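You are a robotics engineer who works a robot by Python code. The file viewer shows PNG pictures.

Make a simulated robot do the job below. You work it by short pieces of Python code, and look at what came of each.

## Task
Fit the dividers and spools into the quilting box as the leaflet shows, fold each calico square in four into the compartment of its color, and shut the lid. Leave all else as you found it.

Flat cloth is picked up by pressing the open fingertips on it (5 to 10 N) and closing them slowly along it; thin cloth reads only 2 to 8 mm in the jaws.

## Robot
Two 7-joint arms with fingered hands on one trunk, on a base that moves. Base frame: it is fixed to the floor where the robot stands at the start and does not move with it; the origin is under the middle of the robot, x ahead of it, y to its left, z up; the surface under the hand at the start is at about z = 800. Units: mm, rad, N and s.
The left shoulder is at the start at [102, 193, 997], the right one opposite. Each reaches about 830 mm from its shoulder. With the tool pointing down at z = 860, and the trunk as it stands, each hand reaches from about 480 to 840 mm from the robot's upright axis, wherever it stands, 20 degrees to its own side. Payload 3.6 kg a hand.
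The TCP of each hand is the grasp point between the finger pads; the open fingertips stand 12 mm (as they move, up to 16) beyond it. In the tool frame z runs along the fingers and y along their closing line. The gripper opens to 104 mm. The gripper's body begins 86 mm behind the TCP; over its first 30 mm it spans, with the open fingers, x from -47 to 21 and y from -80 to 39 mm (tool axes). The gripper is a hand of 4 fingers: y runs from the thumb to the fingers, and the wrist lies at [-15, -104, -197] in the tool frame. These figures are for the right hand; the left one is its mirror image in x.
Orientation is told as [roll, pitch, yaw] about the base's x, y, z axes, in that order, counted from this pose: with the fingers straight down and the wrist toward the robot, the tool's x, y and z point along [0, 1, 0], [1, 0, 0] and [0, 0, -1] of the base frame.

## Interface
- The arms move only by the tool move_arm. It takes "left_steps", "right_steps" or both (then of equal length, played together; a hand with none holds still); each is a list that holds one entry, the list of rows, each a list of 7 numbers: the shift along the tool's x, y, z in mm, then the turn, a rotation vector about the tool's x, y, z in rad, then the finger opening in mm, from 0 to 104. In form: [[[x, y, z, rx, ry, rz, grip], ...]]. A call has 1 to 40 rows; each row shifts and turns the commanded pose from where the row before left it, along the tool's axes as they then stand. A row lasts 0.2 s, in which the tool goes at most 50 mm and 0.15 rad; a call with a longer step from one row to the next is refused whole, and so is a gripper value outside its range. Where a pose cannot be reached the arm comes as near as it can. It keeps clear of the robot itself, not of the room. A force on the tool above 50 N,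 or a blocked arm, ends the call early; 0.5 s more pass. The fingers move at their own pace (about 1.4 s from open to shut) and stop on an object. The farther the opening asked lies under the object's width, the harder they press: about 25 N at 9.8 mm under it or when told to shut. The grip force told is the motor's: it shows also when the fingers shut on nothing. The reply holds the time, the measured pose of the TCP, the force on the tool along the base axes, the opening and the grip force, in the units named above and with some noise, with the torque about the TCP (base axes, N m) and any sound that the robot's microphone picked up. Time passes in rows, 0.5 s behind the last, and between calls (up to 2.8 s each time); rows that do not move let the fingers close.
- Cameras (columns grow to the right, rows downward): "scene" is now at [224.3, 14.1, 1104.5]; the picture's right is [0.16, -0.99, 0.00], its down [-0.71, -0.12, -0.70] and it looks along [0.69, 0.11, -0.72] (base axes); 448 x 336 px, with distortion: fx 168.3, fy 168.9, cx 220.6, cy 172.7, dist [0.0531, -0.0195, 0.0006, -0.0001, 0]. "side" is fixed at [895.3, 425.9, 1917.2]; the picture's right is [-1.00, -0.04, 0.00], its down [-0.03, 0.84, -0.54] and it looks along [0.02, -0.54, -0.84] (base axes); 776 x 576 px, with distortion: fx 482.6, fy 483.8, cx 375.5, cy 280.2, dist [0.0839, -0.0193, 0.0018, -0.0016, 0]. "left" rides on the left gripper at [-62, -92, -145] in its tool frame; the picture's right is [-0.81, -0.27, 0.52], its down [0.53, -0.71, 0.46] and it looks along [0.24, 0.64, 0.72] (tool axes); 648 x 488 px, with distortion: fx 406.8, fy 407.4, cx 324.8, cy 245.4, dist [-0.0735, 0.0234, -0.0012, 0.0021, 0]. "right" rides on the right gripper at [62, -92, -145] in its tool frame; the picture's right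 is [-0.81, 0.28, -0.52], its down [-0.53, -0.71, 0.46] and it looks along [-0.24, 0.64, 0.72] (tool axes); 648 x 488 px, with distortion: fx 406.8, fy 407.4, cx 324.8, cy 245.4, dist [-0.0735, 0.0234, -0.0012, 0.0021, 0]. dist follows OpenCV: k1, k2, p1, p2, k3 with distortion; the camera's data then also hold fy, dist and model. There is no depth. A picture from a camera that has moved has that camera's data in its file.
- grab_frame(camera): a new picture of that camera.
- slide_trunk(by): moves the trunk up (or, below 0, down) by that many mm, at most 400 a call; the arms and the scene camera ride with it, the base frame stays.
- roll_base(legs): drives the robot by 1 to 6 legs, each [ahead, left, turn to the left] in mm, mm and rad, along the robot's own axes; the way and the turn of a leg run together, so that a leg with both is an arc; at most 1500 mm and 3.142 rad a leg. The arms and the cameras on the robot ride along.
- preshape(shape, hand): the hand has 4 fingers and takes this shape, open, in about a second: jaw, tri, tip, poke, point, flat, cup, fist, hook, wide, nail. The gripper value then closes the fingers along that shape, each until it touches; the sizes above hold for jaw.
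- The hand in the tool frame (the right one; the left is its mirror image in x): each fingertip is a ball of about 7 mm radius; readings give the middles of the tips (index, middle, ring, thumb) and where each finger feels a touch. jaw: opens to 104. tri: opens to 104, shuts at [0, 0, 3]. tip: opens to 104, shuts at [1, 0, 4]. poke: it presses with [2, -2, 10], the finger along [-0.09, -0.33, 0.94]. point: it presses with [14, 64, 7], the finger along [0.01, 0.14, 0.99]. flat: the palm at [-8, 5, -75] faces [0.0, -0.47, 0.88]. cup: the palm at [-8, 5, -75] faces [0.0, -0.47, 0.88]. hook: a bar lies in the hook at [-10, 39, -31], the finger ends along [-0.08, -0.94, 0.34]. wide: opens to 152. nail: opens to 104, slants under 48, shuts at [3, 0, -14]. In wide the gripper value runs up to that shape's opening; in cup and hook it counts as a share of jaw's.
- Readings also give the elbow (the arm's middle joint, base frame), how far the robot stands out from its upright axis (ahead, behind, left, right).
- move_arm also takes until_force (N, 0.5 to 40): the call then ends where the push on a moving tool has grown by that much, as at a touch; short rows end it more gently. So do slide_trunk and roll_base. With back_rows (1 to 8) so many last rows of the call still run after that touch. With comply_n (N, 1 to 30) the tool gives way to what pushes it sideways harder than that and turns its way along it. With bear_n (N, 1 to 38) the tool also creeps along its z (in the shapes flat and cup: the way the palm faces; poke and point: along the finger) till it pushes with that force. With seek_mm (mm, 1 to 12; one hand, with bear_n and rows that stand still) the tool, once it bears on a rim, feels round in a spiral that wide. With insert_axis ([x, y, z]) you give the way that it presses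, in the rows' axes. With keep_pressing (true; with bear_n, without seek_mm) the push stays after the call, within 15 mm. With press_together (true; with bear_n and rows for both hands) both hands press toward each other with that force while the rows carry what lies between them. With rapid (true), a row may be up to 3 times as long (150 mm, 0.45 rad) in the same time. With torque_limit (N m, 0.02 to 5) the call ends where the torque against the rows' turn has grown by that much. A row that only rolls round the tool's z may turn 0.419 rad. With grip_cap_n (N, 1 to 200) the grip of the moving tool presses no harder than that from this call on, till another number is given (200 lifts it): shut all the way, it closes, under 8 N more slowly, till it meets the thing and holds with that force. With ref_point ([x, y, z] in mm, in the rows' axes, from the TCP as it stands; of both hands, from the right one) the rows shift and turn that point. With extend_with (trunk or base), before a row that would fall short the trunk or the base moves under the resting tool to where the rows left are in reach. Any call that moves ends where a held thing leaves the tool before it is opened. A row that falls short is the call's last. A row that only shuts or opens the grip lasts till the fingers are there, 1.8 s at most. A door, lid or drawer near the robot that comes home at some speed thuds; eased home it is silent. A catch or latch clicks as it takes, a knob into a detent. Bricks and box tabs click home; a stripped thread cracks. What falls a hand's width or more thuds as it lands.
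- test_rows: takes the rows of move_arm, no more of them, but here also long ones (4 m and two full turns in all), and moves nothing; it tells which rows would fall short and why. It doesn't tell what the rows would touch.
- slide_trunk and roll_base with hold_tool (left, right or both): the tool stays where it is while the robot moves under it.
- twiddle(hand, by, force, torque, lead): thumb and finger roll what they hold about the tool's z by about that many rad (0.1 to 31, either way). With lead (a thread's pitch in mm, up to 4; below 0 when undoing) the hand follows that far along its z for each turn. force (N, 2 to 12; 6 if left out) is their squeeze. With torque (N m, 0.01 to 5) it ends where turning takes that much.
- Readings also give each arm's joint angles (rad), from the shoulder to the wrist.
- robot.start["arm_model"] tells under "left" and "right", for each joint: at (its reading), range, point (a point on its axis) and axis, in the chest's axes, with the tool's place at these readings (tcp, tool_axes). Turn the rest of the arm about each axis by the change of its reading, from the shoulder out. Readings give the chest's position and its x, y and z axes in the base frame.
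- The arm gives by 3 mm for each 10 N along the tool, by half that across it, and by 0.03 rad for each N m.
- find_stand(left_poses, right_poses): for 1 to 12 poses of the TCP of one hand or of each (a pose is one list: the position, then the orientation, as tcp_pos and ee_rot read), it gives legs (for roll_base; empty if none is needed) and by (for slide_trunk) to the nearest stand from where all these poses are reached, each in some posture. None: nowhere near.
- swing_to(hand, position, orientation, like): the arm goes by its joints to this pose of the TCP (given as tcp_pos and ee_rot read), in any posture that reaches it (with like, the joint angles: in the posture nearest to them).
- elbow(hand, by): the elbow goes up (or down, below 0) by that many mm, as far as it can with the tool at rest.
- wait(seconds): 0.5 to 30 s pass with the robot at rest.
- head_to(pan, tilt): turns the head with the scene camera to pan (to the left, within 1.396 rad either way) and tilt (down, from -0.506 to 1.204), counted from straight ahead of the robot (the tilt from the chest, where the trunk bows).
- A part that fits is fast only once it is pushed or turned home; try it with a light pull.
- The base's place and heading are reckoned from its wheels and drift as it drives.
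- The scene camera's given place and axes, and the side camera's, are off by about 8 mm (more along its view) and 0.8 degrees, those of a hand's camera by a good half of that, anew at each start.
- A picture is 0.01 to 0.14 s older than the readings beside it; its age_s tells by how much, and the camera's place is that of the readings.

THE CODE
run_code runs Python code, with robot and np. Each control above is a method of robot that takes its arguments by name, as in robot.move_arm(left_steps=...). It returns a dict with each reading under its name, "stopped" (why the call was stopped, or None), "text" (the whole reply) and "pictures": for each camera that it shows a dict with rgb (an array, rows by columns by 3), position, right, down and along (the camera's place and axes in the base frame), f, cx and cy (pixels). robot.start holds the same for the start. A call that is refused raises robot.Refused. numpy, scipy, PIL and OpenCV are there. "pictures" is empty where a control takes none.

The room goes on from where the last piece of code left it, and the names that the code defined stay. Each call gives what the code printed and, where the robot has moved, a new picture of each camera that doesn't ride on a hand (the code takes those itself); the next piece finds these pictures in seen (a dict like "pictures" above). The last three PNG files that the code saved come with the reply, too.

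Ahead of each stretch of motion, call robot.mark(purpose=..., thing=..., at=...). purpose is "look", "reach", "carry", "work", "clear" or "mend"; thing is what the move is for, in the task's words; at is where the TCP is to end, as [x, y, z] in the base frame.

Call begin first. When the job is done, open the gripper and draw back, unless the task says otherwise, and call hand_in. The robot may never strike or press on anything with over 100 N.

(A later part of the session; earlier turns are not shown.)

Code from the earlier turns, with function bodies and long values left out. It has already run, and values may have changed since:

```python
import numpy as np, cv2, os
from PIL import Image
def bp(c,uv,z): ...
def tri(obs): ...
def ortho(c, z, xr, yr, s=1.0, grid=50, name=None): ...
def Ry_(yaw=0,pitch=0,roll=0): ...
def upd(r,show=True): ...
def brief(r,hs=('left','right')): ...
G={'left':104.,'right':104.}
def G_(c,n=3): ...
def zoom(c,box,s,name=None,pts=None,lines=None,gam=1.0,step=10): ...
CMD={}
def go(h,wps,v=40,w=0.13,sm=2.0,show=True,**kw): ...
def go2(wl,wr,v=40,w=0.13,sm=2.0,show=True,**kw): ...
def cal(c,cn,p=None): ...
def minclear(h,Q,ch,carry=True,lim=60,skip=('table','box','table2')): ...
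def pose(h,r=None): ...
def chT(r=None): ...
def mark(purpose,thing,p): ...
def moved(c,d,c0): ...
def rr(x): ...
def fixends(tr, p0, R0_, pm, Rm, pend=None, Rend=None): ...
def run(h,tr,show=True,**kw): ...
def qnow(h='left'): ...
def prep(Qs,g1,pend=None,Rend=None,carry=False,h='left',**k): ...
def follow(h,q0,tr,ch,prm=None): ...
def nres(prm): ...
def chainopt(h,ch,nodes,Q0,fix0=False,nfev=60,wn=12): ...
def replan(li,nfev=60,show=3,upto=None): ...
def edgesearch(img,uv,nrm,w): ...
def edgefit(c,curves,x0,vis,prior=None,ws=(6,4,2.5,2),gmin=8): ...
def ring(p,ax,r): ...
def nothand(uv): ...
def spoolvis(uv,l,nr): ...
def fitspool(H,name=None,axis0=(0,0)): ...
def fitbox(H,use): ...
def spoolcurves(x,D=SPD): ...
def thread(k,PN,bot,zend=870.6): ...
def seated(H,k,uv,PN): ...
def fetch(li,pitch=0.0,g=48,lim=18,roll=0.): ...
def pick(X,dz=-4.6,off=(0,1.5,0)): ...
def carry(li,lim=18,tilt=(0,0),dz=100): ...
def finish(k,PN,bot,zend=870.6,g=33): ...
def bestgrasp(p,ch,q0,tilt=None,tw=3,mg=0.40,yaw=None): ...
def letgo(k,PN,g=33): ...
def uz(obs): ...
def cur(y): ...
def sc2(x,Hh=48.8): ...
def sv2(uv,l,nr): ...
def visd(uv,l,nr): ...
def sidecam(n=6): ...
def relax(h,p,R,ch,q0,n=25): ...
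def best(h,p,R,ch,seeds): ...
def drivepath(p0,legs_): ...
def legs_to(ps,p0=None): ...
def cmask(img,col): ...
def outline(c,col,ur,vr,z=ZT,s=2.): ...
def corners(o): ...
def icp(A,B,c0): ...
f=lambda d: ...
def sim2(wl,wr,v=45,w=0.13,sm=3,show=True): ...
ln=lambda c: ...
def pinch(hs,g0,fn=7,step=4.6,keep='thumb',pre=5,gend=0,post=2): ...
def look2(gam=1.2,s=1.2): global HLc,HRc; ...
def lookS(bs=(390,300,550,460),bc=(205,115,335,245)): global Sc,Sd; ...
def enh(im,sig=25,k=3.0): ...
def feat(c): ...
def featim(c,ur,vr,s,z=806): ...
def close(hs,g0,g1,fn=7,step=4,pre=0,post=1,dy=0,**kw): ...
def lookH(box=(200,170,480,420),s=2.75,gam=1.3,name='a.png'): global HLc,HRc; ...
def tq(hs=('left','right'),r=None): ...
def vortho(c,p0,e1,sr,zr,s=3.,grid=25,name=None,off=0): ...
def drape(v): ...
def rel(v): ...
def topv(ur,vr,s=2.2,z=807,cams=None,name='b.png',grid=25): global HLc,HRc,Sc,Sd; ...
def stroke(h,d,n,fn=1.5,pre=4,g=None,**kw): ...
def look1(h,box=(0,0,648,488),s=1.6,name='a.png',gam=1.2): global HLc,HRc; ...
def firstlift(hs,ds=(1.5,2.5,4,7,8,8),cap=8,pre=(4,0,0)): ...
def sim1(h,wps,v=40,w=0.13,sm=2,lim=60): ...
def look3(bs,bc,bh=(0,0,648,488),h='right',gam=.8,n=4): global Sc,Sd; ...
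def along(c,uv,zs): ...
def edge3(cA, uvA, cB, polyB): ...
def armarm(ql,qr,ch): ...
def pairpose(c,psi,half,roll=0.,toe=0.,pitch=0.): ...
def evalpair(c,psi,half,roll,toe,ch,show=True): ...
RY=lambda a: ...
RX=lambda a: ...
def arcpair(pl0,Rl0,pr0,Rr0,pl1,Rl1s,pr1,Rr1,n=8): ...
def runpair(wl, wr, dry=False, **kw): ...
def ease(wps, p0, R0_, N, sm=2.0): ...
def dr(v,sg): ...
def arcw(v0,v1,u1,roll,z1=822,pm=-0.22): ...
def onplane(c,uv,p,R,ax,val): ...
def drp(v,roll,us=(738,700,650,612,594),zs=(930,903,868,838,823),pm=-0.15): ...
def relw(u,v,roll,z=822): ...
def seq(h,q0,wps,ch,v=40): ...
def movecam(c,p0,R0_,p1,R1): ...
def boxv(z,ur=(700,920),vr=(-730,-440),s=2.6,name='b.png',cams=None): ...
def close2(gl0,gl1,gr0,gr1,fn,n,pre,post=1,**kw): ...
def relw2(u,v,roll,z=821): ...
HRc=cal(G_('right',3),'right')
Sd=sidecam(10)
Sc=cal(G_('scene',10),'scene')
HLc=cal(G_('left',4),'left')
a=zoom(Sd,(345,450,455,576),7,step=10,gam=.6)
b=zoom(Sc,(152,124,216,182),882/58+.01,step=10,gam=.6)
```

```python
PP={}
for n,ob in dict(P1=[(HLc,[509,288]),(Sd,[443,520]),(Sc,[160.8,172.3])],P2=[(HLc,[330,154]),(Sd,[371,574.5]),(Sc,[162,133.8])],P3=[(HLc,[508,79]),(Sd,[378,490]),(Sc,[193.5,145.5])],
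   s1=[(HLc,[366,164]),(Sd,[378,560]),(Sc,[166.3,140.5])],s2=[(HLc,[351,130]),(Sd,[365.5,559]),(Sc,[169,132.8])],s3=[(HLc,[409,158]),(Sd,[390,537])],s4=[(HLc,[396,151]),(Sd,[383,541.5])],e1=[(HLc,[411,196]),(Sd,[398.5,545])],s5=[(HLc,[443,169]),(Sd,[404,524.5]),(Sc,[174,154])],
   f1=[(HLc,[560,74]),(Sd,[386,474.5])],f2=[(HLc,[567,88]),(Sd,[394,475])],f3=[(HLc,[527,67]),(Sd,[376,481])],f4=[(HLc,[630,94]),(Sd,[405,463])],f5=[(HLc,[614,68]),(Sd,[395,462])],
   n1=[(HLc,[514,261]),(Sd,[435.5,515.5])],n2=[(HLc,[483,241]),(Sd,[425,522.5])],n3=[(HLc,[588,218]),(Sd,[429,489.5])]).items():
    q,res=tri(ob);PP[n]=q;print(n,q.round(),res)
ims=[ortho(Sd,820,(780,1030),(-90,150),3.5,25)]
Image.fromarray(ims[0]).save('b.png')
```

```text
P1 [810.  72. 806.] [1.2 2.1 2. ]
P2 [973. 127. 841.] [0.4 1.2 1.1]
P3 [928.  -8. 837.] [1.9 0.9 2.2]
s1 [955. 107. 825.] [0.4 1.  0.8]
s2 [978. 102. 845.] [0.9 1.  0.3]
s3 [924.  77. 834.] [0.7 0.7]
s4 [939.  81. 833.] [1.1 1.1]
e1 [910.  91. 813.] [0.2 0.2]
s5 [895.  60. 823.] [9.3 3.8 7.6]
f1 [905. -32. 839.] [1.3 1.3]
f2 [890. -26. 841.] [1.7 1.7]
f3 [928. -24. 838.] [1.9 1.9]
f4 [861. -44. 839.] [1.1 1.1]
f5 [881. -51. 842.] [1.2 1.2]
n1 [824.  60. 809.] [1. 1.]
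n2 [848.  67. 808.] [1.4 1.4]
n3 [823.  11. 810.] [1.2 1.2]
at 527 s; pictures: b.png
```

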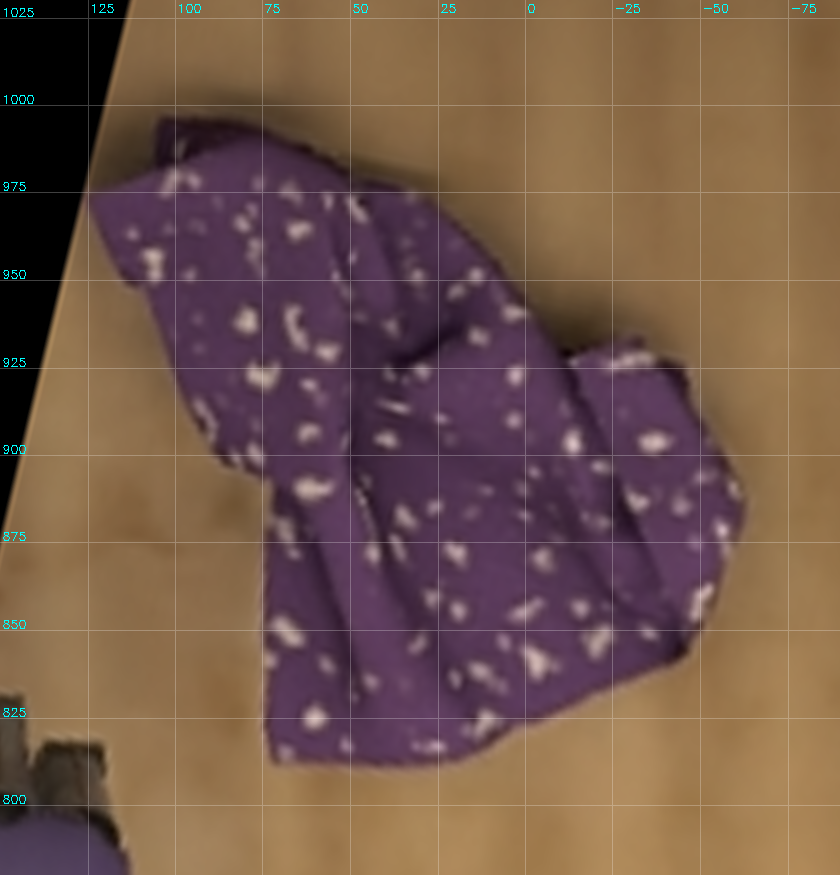

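```python
Rg=Ry_(0,0.2)
wl=[((900,120,900),Ry_(0,0.1),40,30),((975,106,872),Rg,40,20)]
Q=sim1('left',wl+[((975,106,835),Rg,40,10)])
ch=chT();qL=Q[-1]
for pt,rl,z in [(0,0,1130),(-0.4,0,1150),(-0.8,0,1150),(-0.8,0.3,1150),(-0.6,-0.4,1150)]:
    for pos in [(850,-60),(800,-100)]:
        Q2,e,mc=seq('left',qL,[((965,95,900),Ry_(0,0)),((pos[0],pos[1],z),Ry_(0,pt,rl))],ch);print(pt,rl,z,pos,e,mc,Q2[-1].round(2))
for rl in (0.9,1.25):
    for pos in [(850,-200,915),(800,-220,915),(850,-100,915)]:
        Q2,e,mc=seq('right',qnow('right'),[((800,-350,960),Ry_(-0.8,0,0.4)),(pos,Ry_(0,0,rl))],ch);print('R',rl,pos,e,mc,Q2[-1].round(2),minclear('right',Q2,ch,False,40))
```

```text
left 14 rows {'table': (51, 13, 1), 'marg': 0.6} err 0.0 [ 2.08  0.52 -1.53  0.66  1.47 -1.08  0.14] arm-arm 269 | every row is in reach
0 0 1130 (850, -60) 0 {'marg': 0.36} [ 2.59  0.63 -1.4   1.52  1.4  -1.6   0.87]
0 0 1130 (800, -100) 0 {'marg': 0.34} [ 2.62  0.61 -1.39  1.71  1.44 -1.66  1.07]
-0.4 0 1150 (850, -60) 0 {'marg': 0.38} [ 2.58  0.78 -1.4   1.89  1.07 -1.44  1.1 ]
-0.4 0 1150 (800, -100) 0 {'marg': 0.36} [ 2.58  0.72 -1.34  2.04  1.08 -1.6   1.26]
-0.8 0 1150 (850, -60) 0 {'marg': 0.32} [ 2.45  0.9  -1.43  2.2   0.53 -1.37  1.36]
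-0.8 0 1150 (800, -100) 0 {'self': (2, 11, 11), 'marg': 0.18} [ 2.5   0.8  -1.43  2.34  0.57 -1.59  1.47]
-0.8 0.3 1150 (850, -60) 0 {'self': (37, 12, 11), 'marg': 0.32} [ 2.58  0.7  -1.6   2.14  0.5  -1.67  1.34]
-0.8 0.3 1150 (800, -100) 0 {'self': (-23, 13, 11), 'marg': 0.15} [ 2.68  0.58 -1.63  2.25  0.62 -1.85  1.48]
-0.6 -0.4 1150 (850, -60) 0 {'marg': 0.46} [ 2.38  1.05 -1.31  2.06  0.97 -0.95  1.24]
-0.6 -0.4 1150 (800, -100) 0 {'marg': 0.27} [ 2.42  1.01 -1.3   2.24  0.91 -1.12  1.43]
R 0.9 (850, -200, 915) 0 {'marg': 0.25} [ 2.26  0.79 -1.9   1.85 -2.24  0.34 -1.25] {'marg': 0.25}
R 0.9 (800, -220, 915) 0 {'marg': 0.25} [ 2.25  0.94 -1.89  2.06 -2.39  0.41 -1.14] {'marg': 0.25}
R 0.9 (850, -100, 915) 0 {'marg': 0.25} [ 2.19  0.53 -1.8   1.76 -2.44  0.51 -1.  ] {'marg': 0.25}
R 1.25 (850, -200, 915) 0 {'marg': 0.25} [ 1.88  0.86 -1.6   1.79 -2.48  0.09 -1.07] {'marg': 0.25}
R 1.25 (800, -220, 915) 0 {'marg': 0.18} [ 1.72  1.01 -1.44  2.   -2.5   0.17 -1.13] {'box': (39, 18, 4), 'marg': 0.18}
R 1.25 (850, -100, 915) 0 {'marg': 0.12} [ 1.69  0.59 -1.33  1.74 -2.57  0.35 -1.13] {'box': (24, 18, 14), 'marg': 0.12}
at 527 s; pictures: scene, side
```

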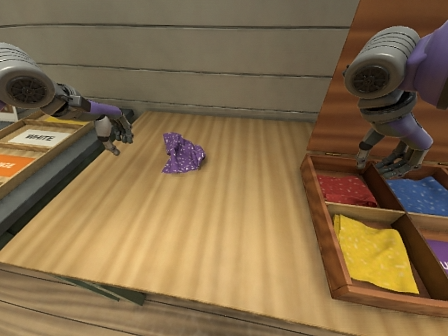

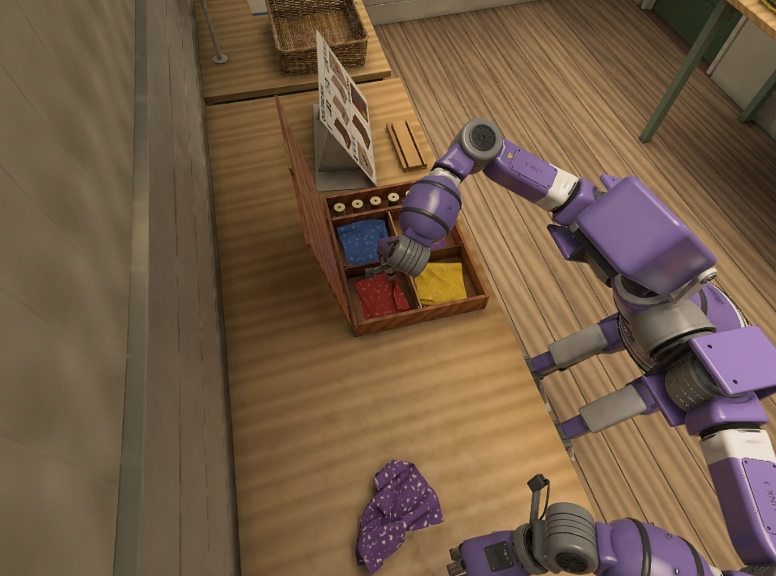

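```python
mark('reach','purple calico square',(975,106,872))
r=go('left',wl)
look3((335,440,465,576),(140,105,225,185),h='left',gam=0.65)
```

```text
t 529.4 stopped: None
  left [977.3 103.9 871.2] [-0.006  0.202 -0.001] F [-0.1 -1.  -0.5] M [ 0.    0.01 -0.03] w 38.4 gf 0.0 q [ 2.14  0.52 -1.5   0.65  1.46 -1.15  0.13]
  | left joints allow a turn about the tool's z of: [0.175, -0.873]
  | stops so far: 1
at 529 s; pictures: scene, side, b.png, a.png
```

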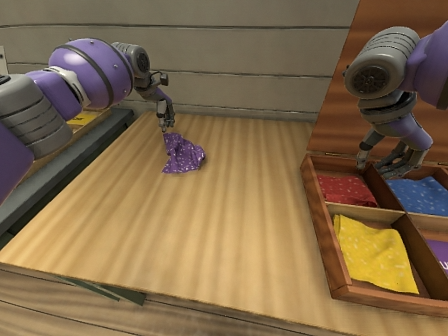

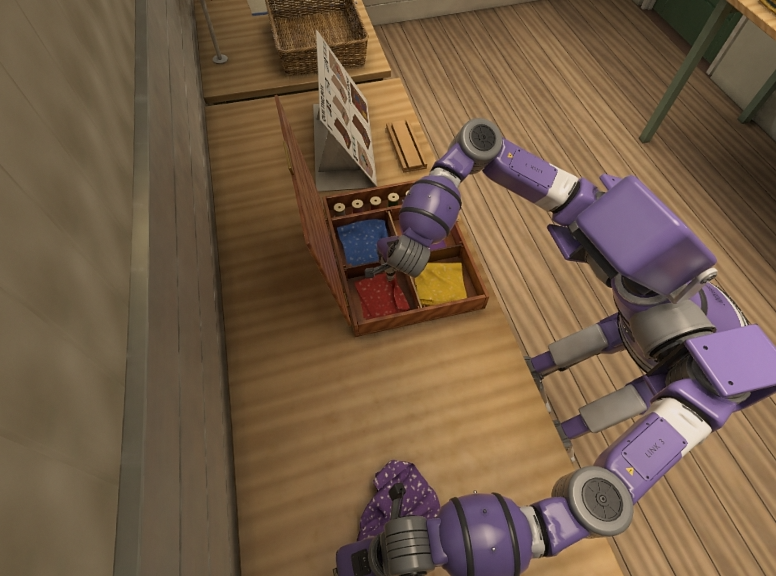

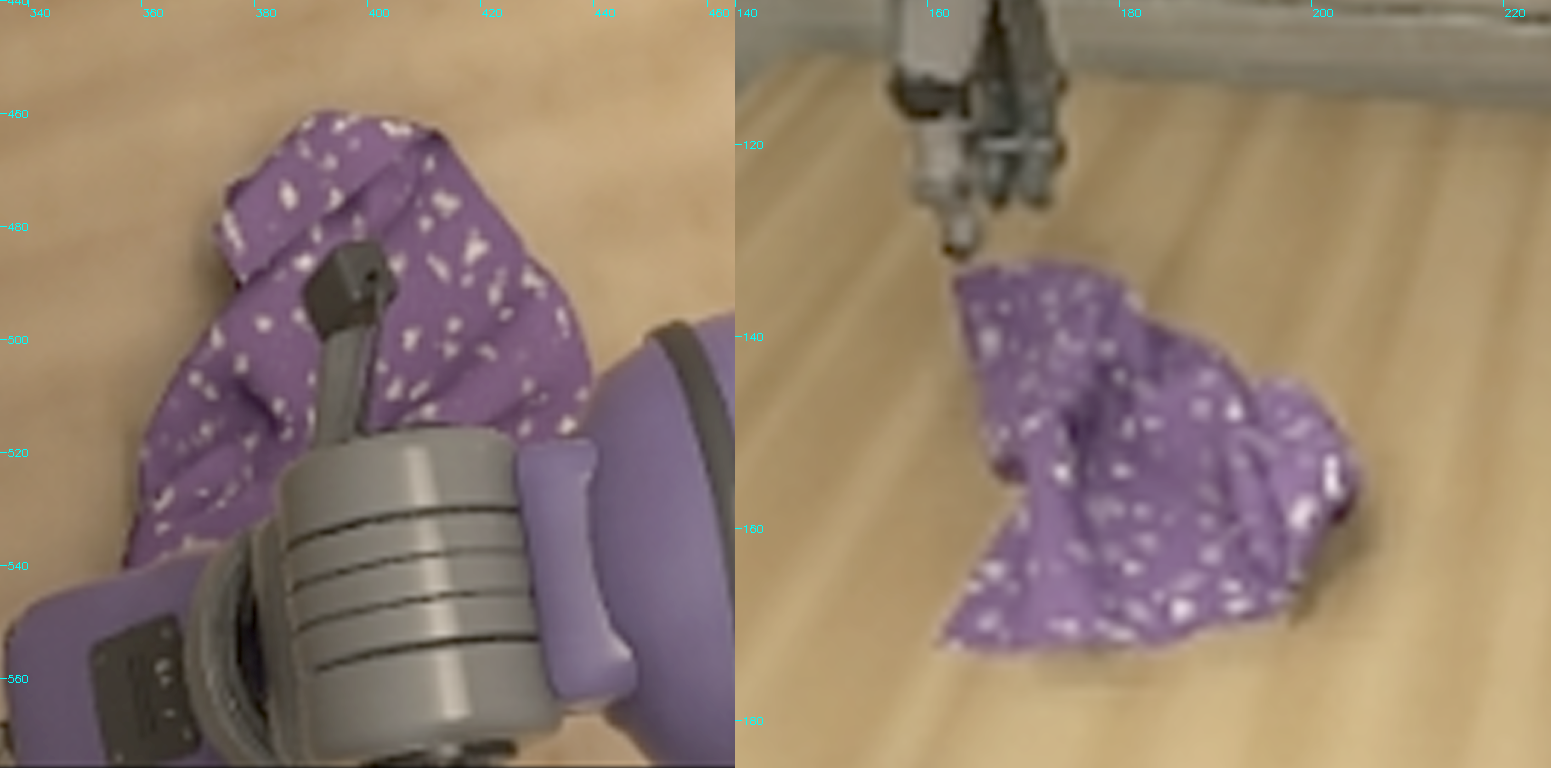

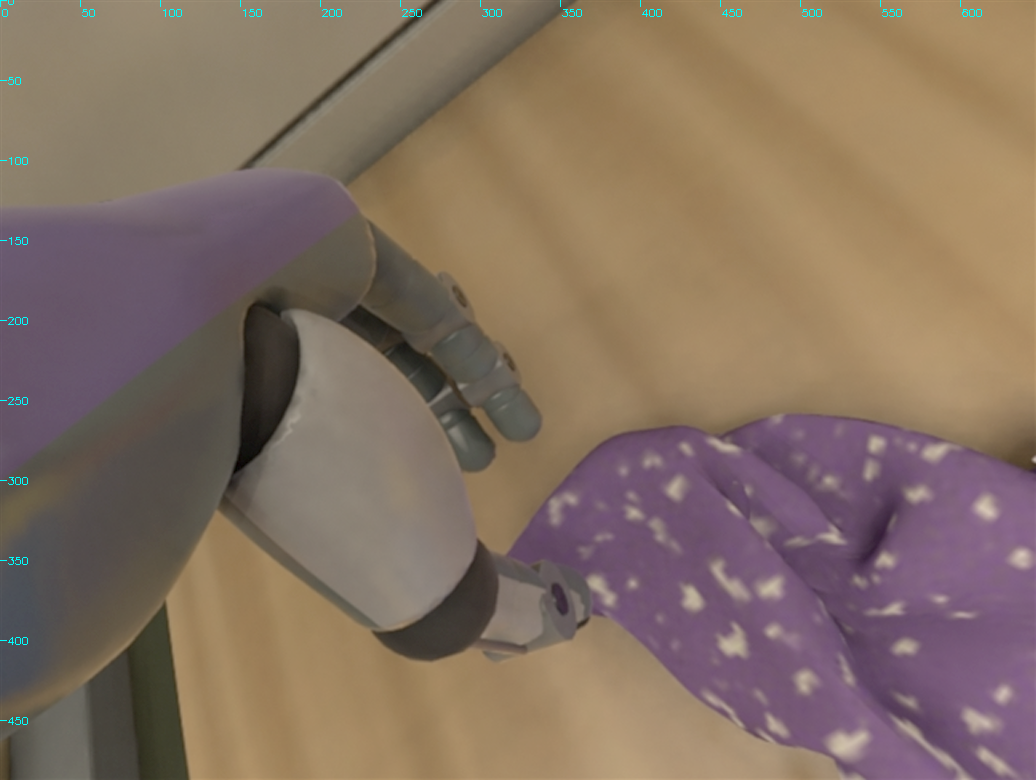

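```python
import inspect
topv((740,1080),(-80,260),s=1.7,z=815)
look1('left')
print(pose('left'),pose('right'),G,CMD.keys())
```

```text
(array([977.331, 103.923, 871.2  ]), array([[ 0.   ,  0.98 , -0.201],
       [ 1.   , -0.001, -0.006],
       [-0.006, -0.201, -0.98 ]])) (array([ 793.289, -469.818,  925.8  ]), array([[ 1.   , -0.01 , -0.001],
       [-0.01 , -1.   , -0.005],
       [-0.001,  0.005, -1.   ]])) {'left': 40.0, 'right': 24.0} dict_keys(['left', 'right'])
at 529 s; pictures: b.png, a.png
```

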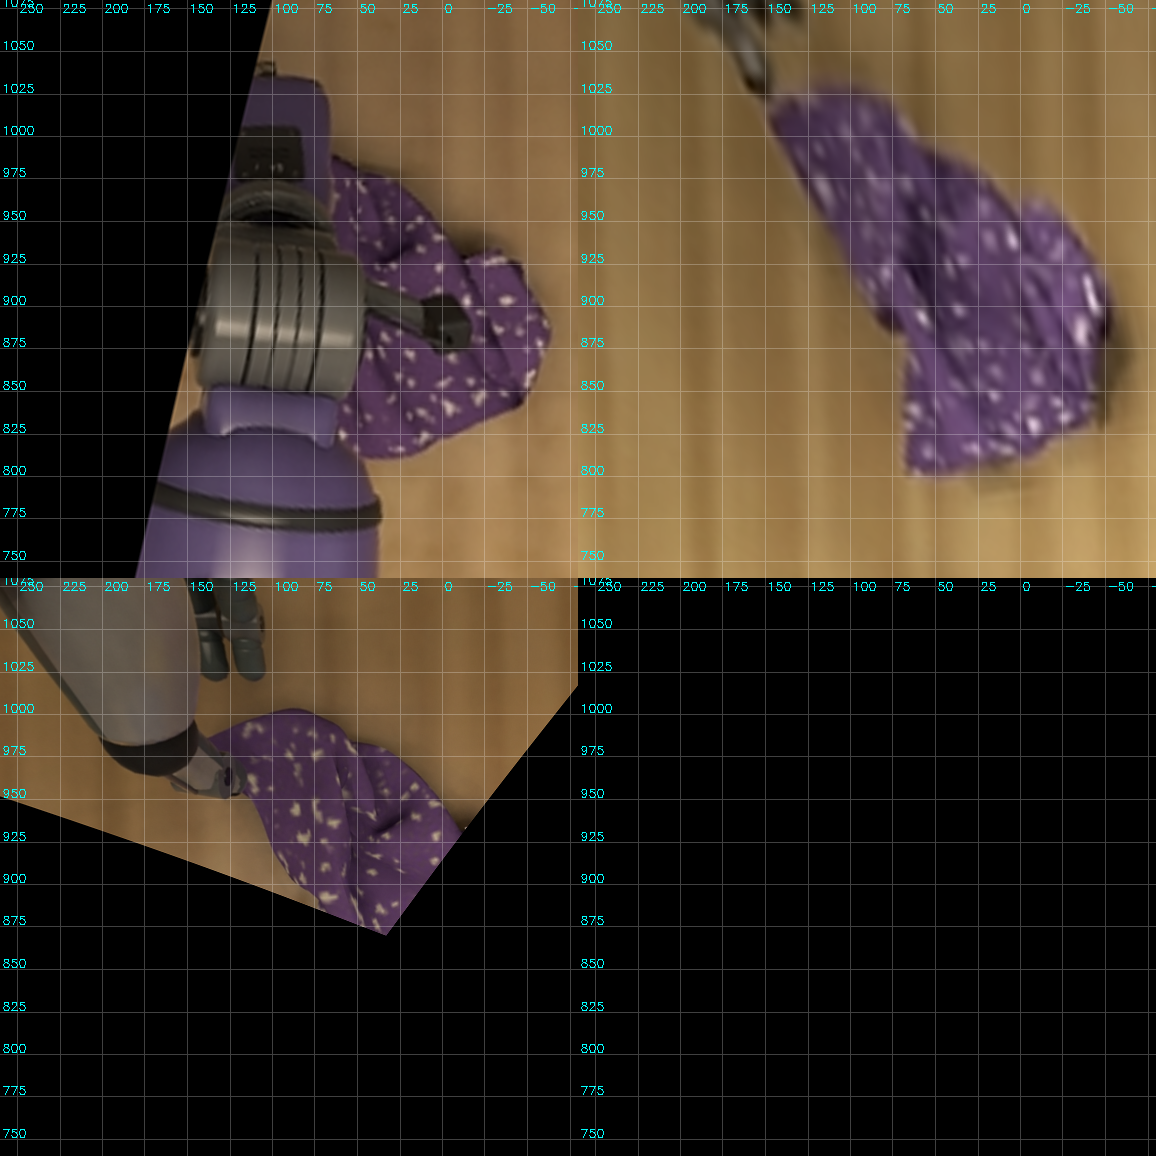

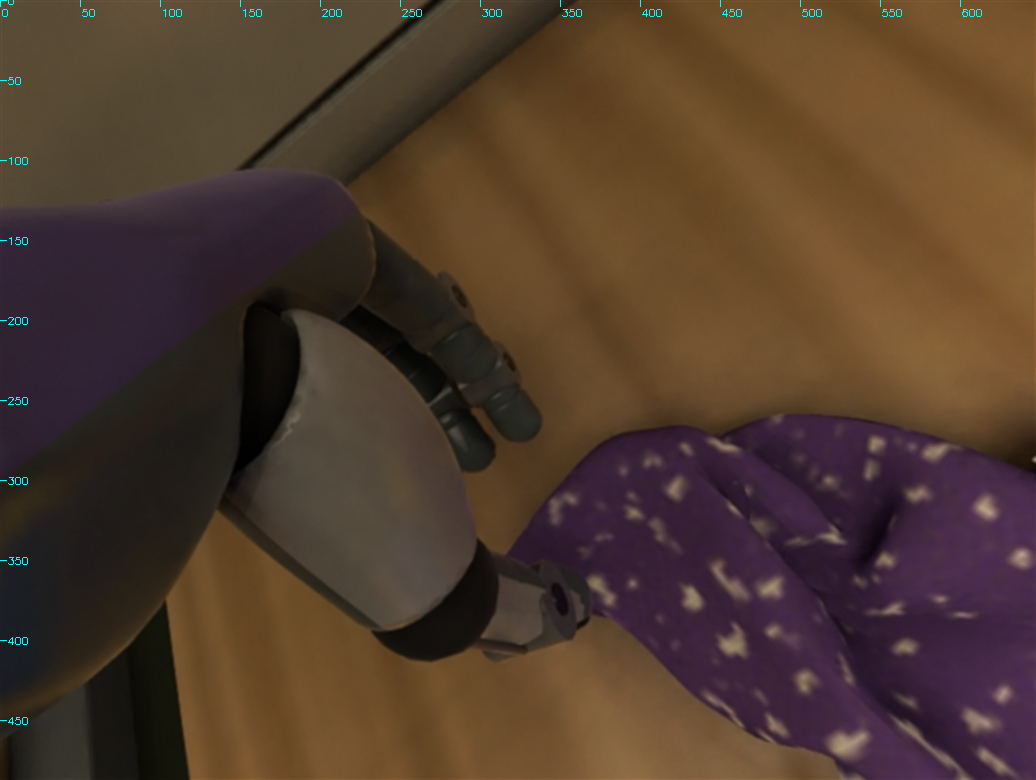

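```python
mark('reach','purple calico square',(974,106,835))
r=go('left',[((974,106,835),Ry_(0,0.2),40,12)],until_force=6)
look1('left',(200,170,520,430),3.2)
print(r['left_fingertips'])
```

```text
t 531.6 stopped: None
  left [976.5 104.  834.1] [-0.006  0.2   -0.   ] F [-0.4 -0.8  0.2] M [-0.01 -0.02 -0.01] w 38.4 gf 0.0 q [ 2.09  0.52 -1.57  0.66  1.5  -1.07  0.15]
  | left joints allow a turn about the tool's z of: [0.175, -0.873]
  | stops so far: 1
[[-6.5, 25.7, 4.0], [10.6, 26.0, 4.3], [28.3, 27.0, 0.2], [0.4, -27.6, 3.4]]
at 532 s; pictures: scene, side, a.png
```

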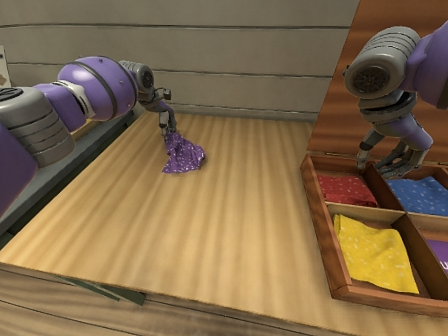

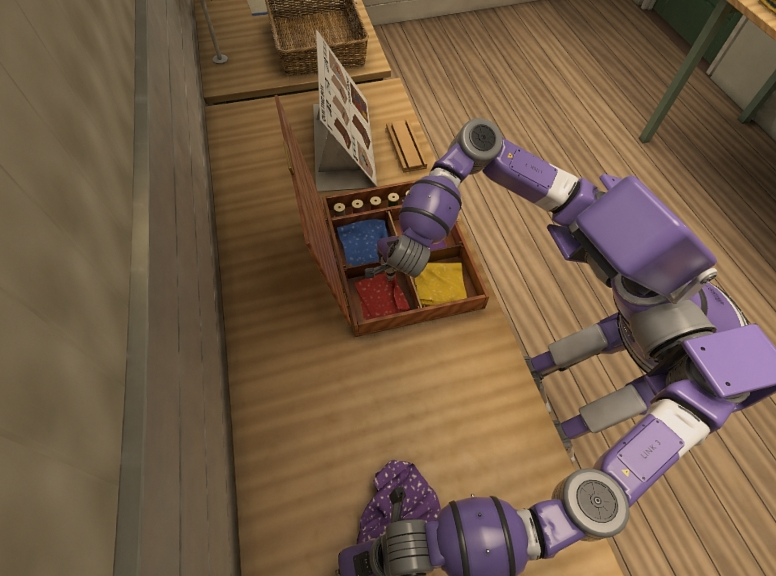

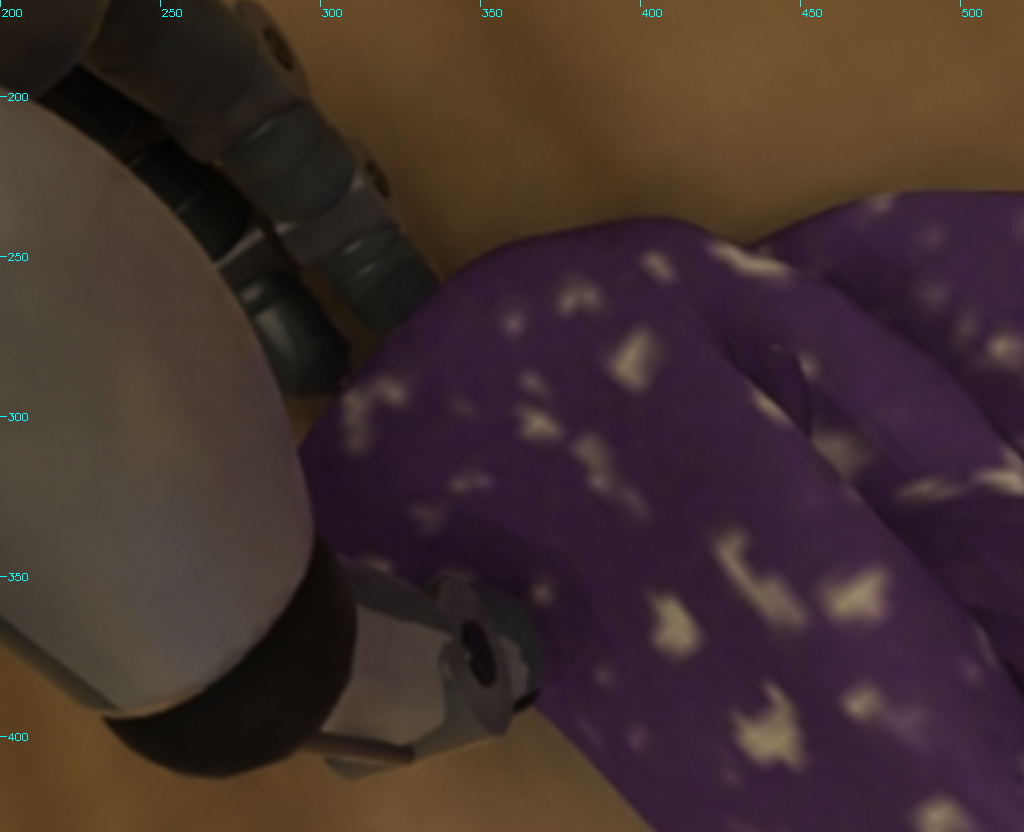

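```python
r=robot.move_arm(left_steps=[[[0,0,0,0,0,0,g] for g in (32,24,17,10,4,0,0)]],grip_cap_n=9);upd(r,False);G['left']=0;brief(r,('left',));print(r['left_fingertips'])
look1('left',(200,170,520,430),3.2)
```

```text
t 534.7 stopped: None
  left [976.6 103.8 834.1] [-0.006  0.198 -0.   ] F [ 0.3  0.5 -0.5] M [0.02 0.02 0.  ] w 10.4 gf 8.9 q [ 2.09  0.52 -1.57  0.66  1.5  -1.07  0.15]
  | left joints allow a turn about the tool's z of: [0.175, -0.873]
  | stops so far: 1
[[-5.3, 8.9, 2.9], [11.3, 11.1, 3.6], [28.5, 7.3, 0.1], [-0.5, -5.5, 0.8]]
at 535 s; pictures: scene, side, a.png
```

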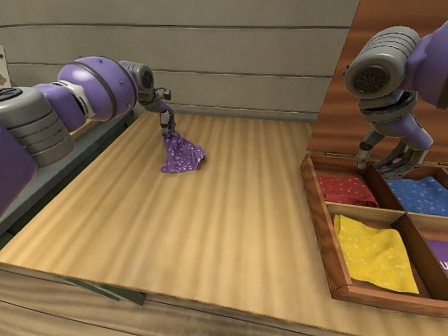

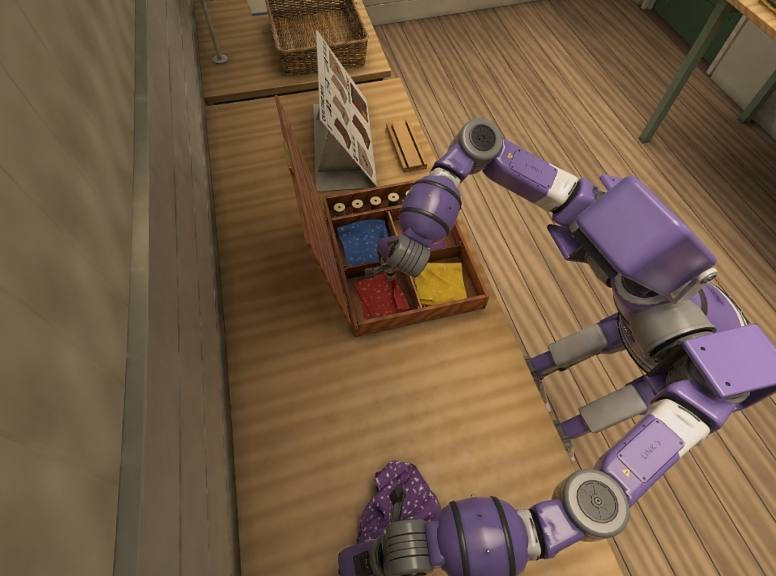

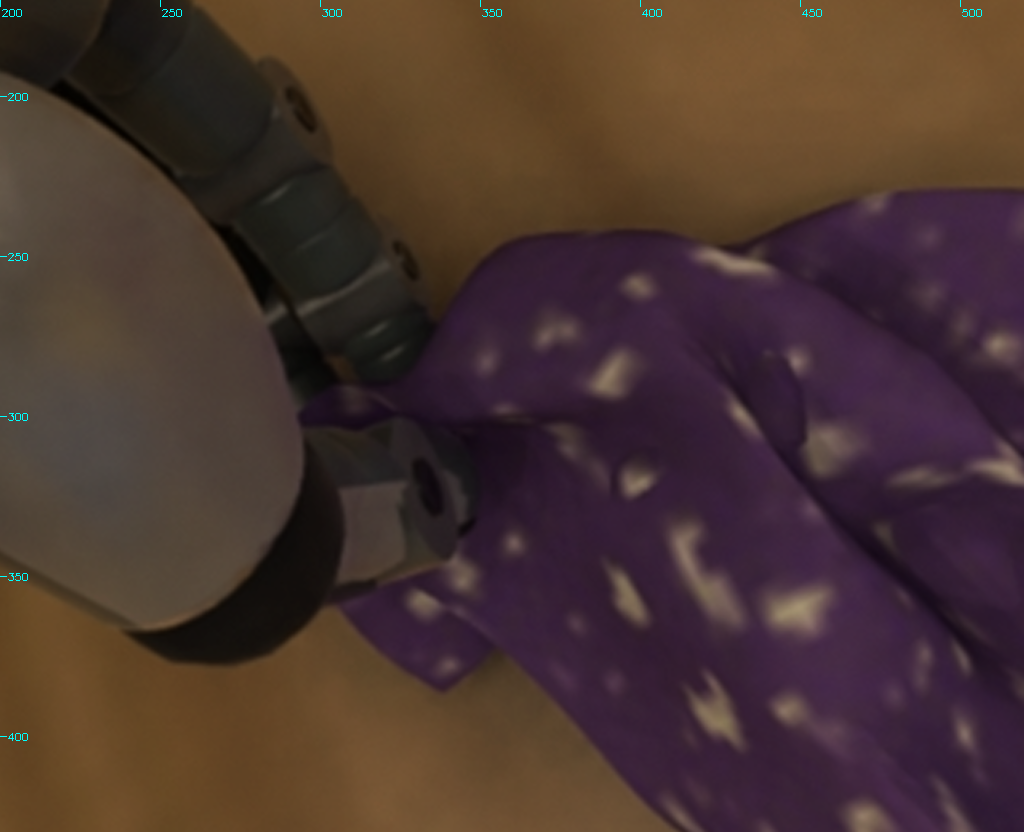

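```python
print('P4?',bp(HLc,[(338,385)],807),bp(HLc,[(338,385)],815))
for pit in (0,-0.3,-0.5):
    wl=[((972,100,870),Ry_(0,0.15),0,14),((930,50,980),Ry_(0,0.05+pit*.3),0,32),((850,-50,1135),Ry_(0,pit),0,32)]
    wr=[((800,-430,955),Ry_(-1.1,0,0.1),30),((820,-330,965),Ry_(0,0,0.85),44)]
    print('pitch',pit);o=sim2(wl,wr,v=35,w=0.12)
print(chT(),qnow('right'))
```

```text
P4? [[953.995 122.758 807.   ]] [[952.235 119.392 815.   ]]
pitch 0
left 18 rows {'table': (53, 0, 1), 'marg': 0.36} err 0.0 [ 2.61  0.64 -1.42  1.51  1.41 -1.59  0.85]
right 18 rows {'lid': (52, 17, 1), 'marg': 0.24} err 0.1 [ 2.34  1.18 -1.79  1.95 -1.49  0.48 -2.1 ]
arm-arm 265 ['every row is in reach', 'left fingertips at the last pose, as now bent (base frame): [[830.0, 168.0, 1132.0], [827.0, 185.0, 1132.0], [820.0, 201.0, 1135.0], [816.0, 169.0, 1134.0]]', 'right fingertips at the last pose, as now bent (base frame): [[884.0, -91.0, 968.0], [887.0, -102.0, 955.0], [892.0, -115.0, 944.0], [848.0, -107.0, 964.0]]']
pitch -0.3
left 18 rows {'table': (53, 0, 1), 'marg': 0.37} err 0.0 [ 2.59  0.79 -1.44  1.84  1.16 -1.44  1.05]
right 18 rows {'lid': (52, 17, 1), 'marg': 0.24} err 0.1 [ 2.34  1.18 -1.79  1.95 -1.49  0.48 -2.1 ]
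arm-arm 254 ['every row is in reach', 'left fingertips at the last pose, as now bent (base frame): [[831.0, 168.0, 1135.0], [827.0, 185.0, 1135.0], [819.0, 200.0, 1138.0], [816.0, 169.0, 1133.0]]', 'right fingertips at the last pose, as now bent (base frame): [[884.0, -91.0, 968.0], [887.0, -102.0, 955.0], [892.0, -115.0, 944.0], [848.0, -107.0, 964.0]]']
pitch -0.5
left 18 rows {'table': (53, 0, 1), 'marg': 0.4} err 0.0 [ 2.57  0.86 -1.48  2.02  0.94 -1.36  1.2 ]
right 18 rows {'lid': (52, 17, 1), 'marg': 0.24} err 0.1 [ 2.34  1.18 -1.79  1.95 -1.49  0.48 -2.1 ]
arm-arm 247 ['every row is in reach', 'left fingertips at the last pose, as now bent (base frame): [[830.0, 168.0, 1137.0], [827.0, 185.0, 1138.0], [819.0, 200.0, 1139.0], [816.0, 169.0, 1132.0]]', 'right fingertips at the last pose, as now bent (base frame): [[884.0, -91.0, 968.0], [887.0, -102.0, 955.0], [892.0, -115.0, 944.0], [848.0, -107.0, 964.0]]']
(array([ 323.987, -196.75 , 1094.9  ]), array([[ 0.833, -0.006,  0.553],
       [ 0.005,  1.   ,  0.004],
       [-0.553,  0.   ,  0.834]])) [ 2.642  0.67  -2.133  1.702 -1.616  1.81  -0.672]
at 535 s; pictures: scene, side
```

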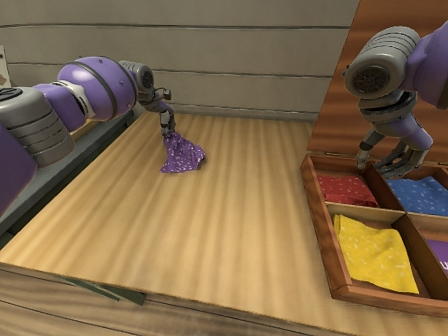

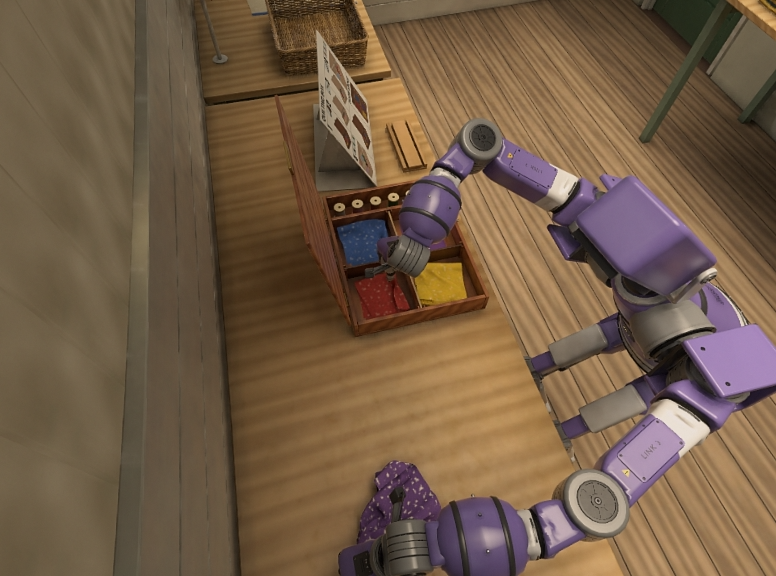

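```python
wl=[((974,101,870),Ry_(0,0.15),0,12),((930,50,980),Ry_(0,0.03),0,30),((850,-50,1135),Ry_(0,-0.1),0,30)]
wr=[((800,-430,955),Ry_(-1.1,0,0.1),30),((820,-330,965),Ry_(0,0,0.85),44)]
mark('work','purple calico square',(850,-50,1135))
r=go2(wl,wr,v=35,w=0.12,sm=3)
print(r['left_fingertips'])
look2()
lookS((340,330,560,576),(130,20,330,220))
```

```text
t 538.8 stopped: None
  left [ 854.   -52.  1135.5] [-0.004 -0.097  0.002] F [0.4 0.2 0.5] M [-0.01  0.   -0.02] w 4.7 gf 8.8 q [ 2.62  0.69 -1.45  1.61  1.36 -1.52  0.92]
  right [ 822.4 -329.4  967.5] [ 0.853 -0.008 -0.   ] F [-0.5 -0.5  0.8] M [0.01 0.01 0.  ] w 42.8 gf 0.0 q [ 2.37  1.18 -1.83  1.94 -1.48  0.46 -2.1 ]
  | left joints allow a turn about the tool's z of: [1.92, -1.745]
  | right joints allow a turn about the tool's z of: [3.142, -0.175]
  | stops so far: 1
[[-5.4, 7.7, 3.9], [10.6, 8.2, 2.6], [27.6, 4.0, -0.4], [-1.1, -5.2, 1.4]]
at 540 s; pictures: scene, side, a.png, b.png
```

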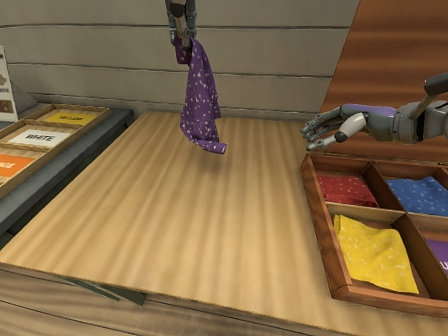

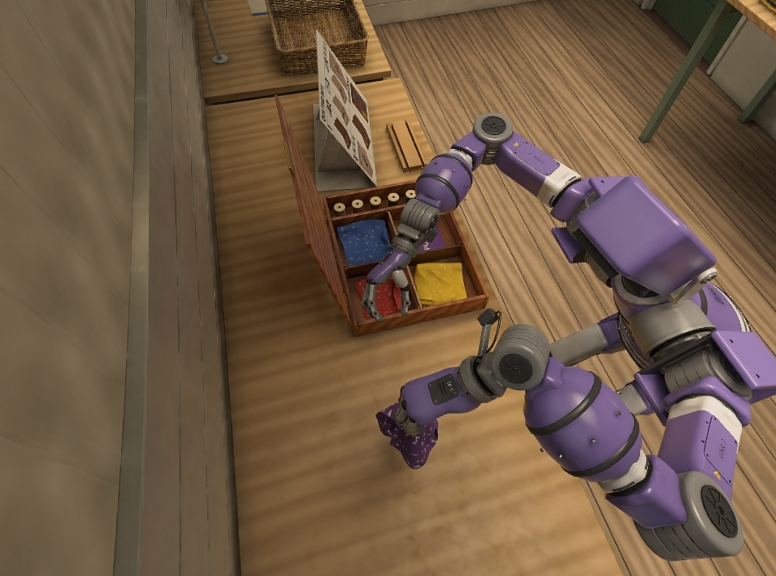

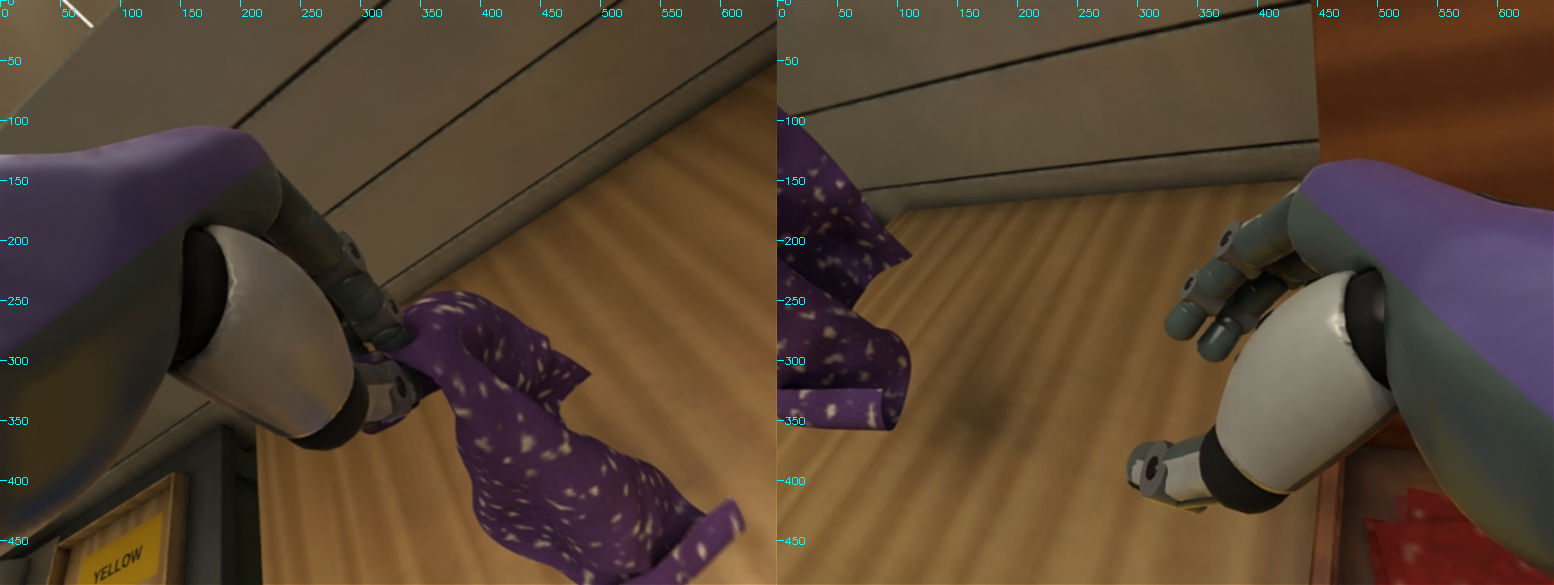

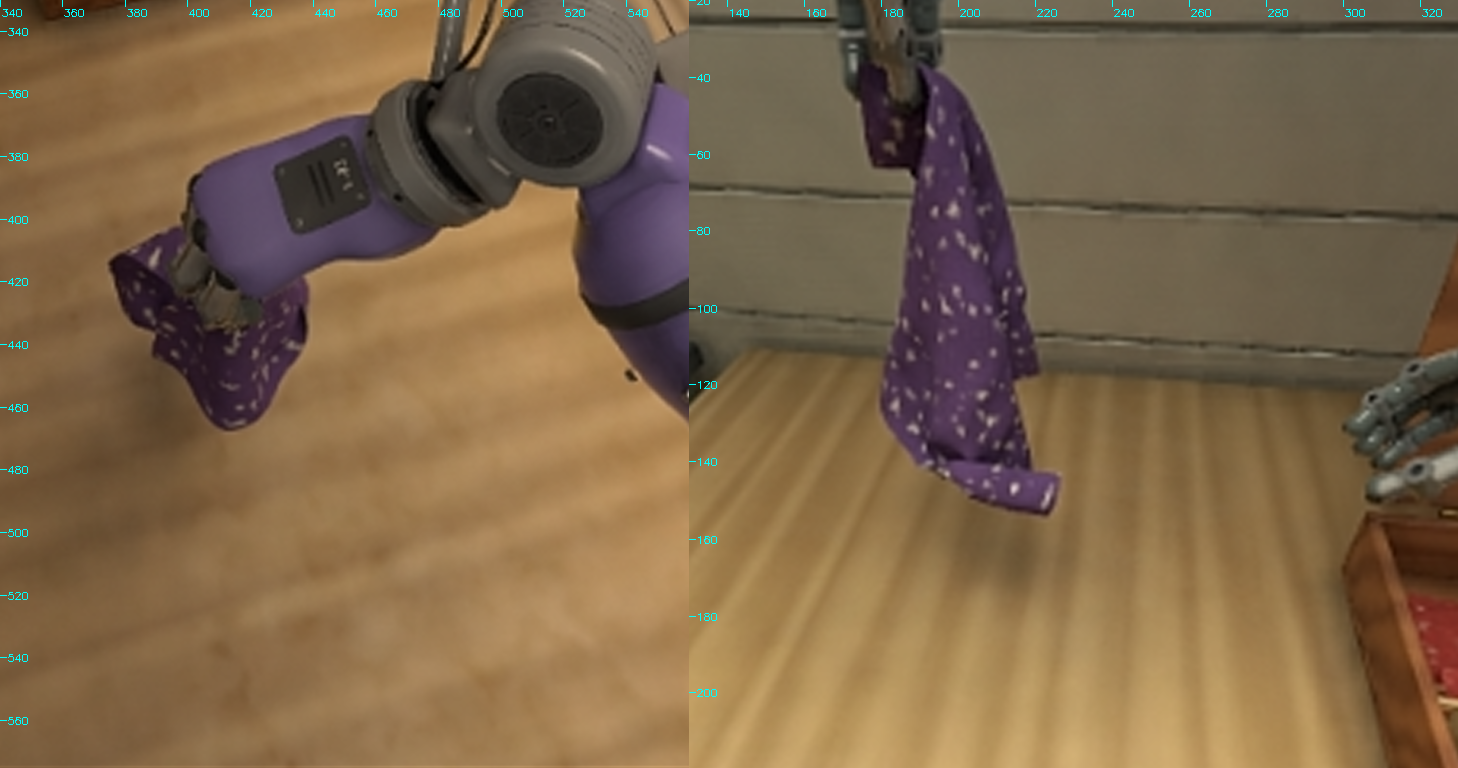

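```python
Sd=sidecam(10);Sc=cal(G_('scene',10),'scene');HLc=cal(G_('left',4),'left');HRc=cal(G_('right',4),'right')
zoom(HLc,(270,200,648,488),3.4,'a.png',step=20,gam=.7)
a=zoom(Sc,(160,20,240,165),6.5,step=10,gam=.7);b=zoom(HRc,(0,70,150,380),3.04,step=20,gam=.7)
n=min(len(a),len(b));Image.fromarray(np.concatenate([a[:n],b[:n]],1)).save('b.png')
zoom(Sd,(365,385,455,475),10,'c.png',gam=.7)
print(tri([(HLc,(492,311)),(HRc,(112,214)),(Sc,(221,117))]))
print(tri([(HLc,(492,311)),(HRc,(112,214))]))
print(tri([(HLc,(612,416)),(HRc,(88,323)),(Sc,(226,143))]))
print(Sc['position'],HLc['position'],HRc['position'])
```

```text
(array([ 907.654, -109.777,  961.106]), array([2.4, 2.6, 0.7]))
(array([ 907.816, -109.206,  960.986]), array([2.5, 2.5]))
(array([ 818.299, -138.119,  936.021]), array([1.5, 1.2, 0.8]))
[ 457.805 -184.111 1196.513] [ 749.886 -108.378 1262.674] [ 726.933 -392.897 1109.505]
at 541 s; pictures: a.png, b.png, c.png
```

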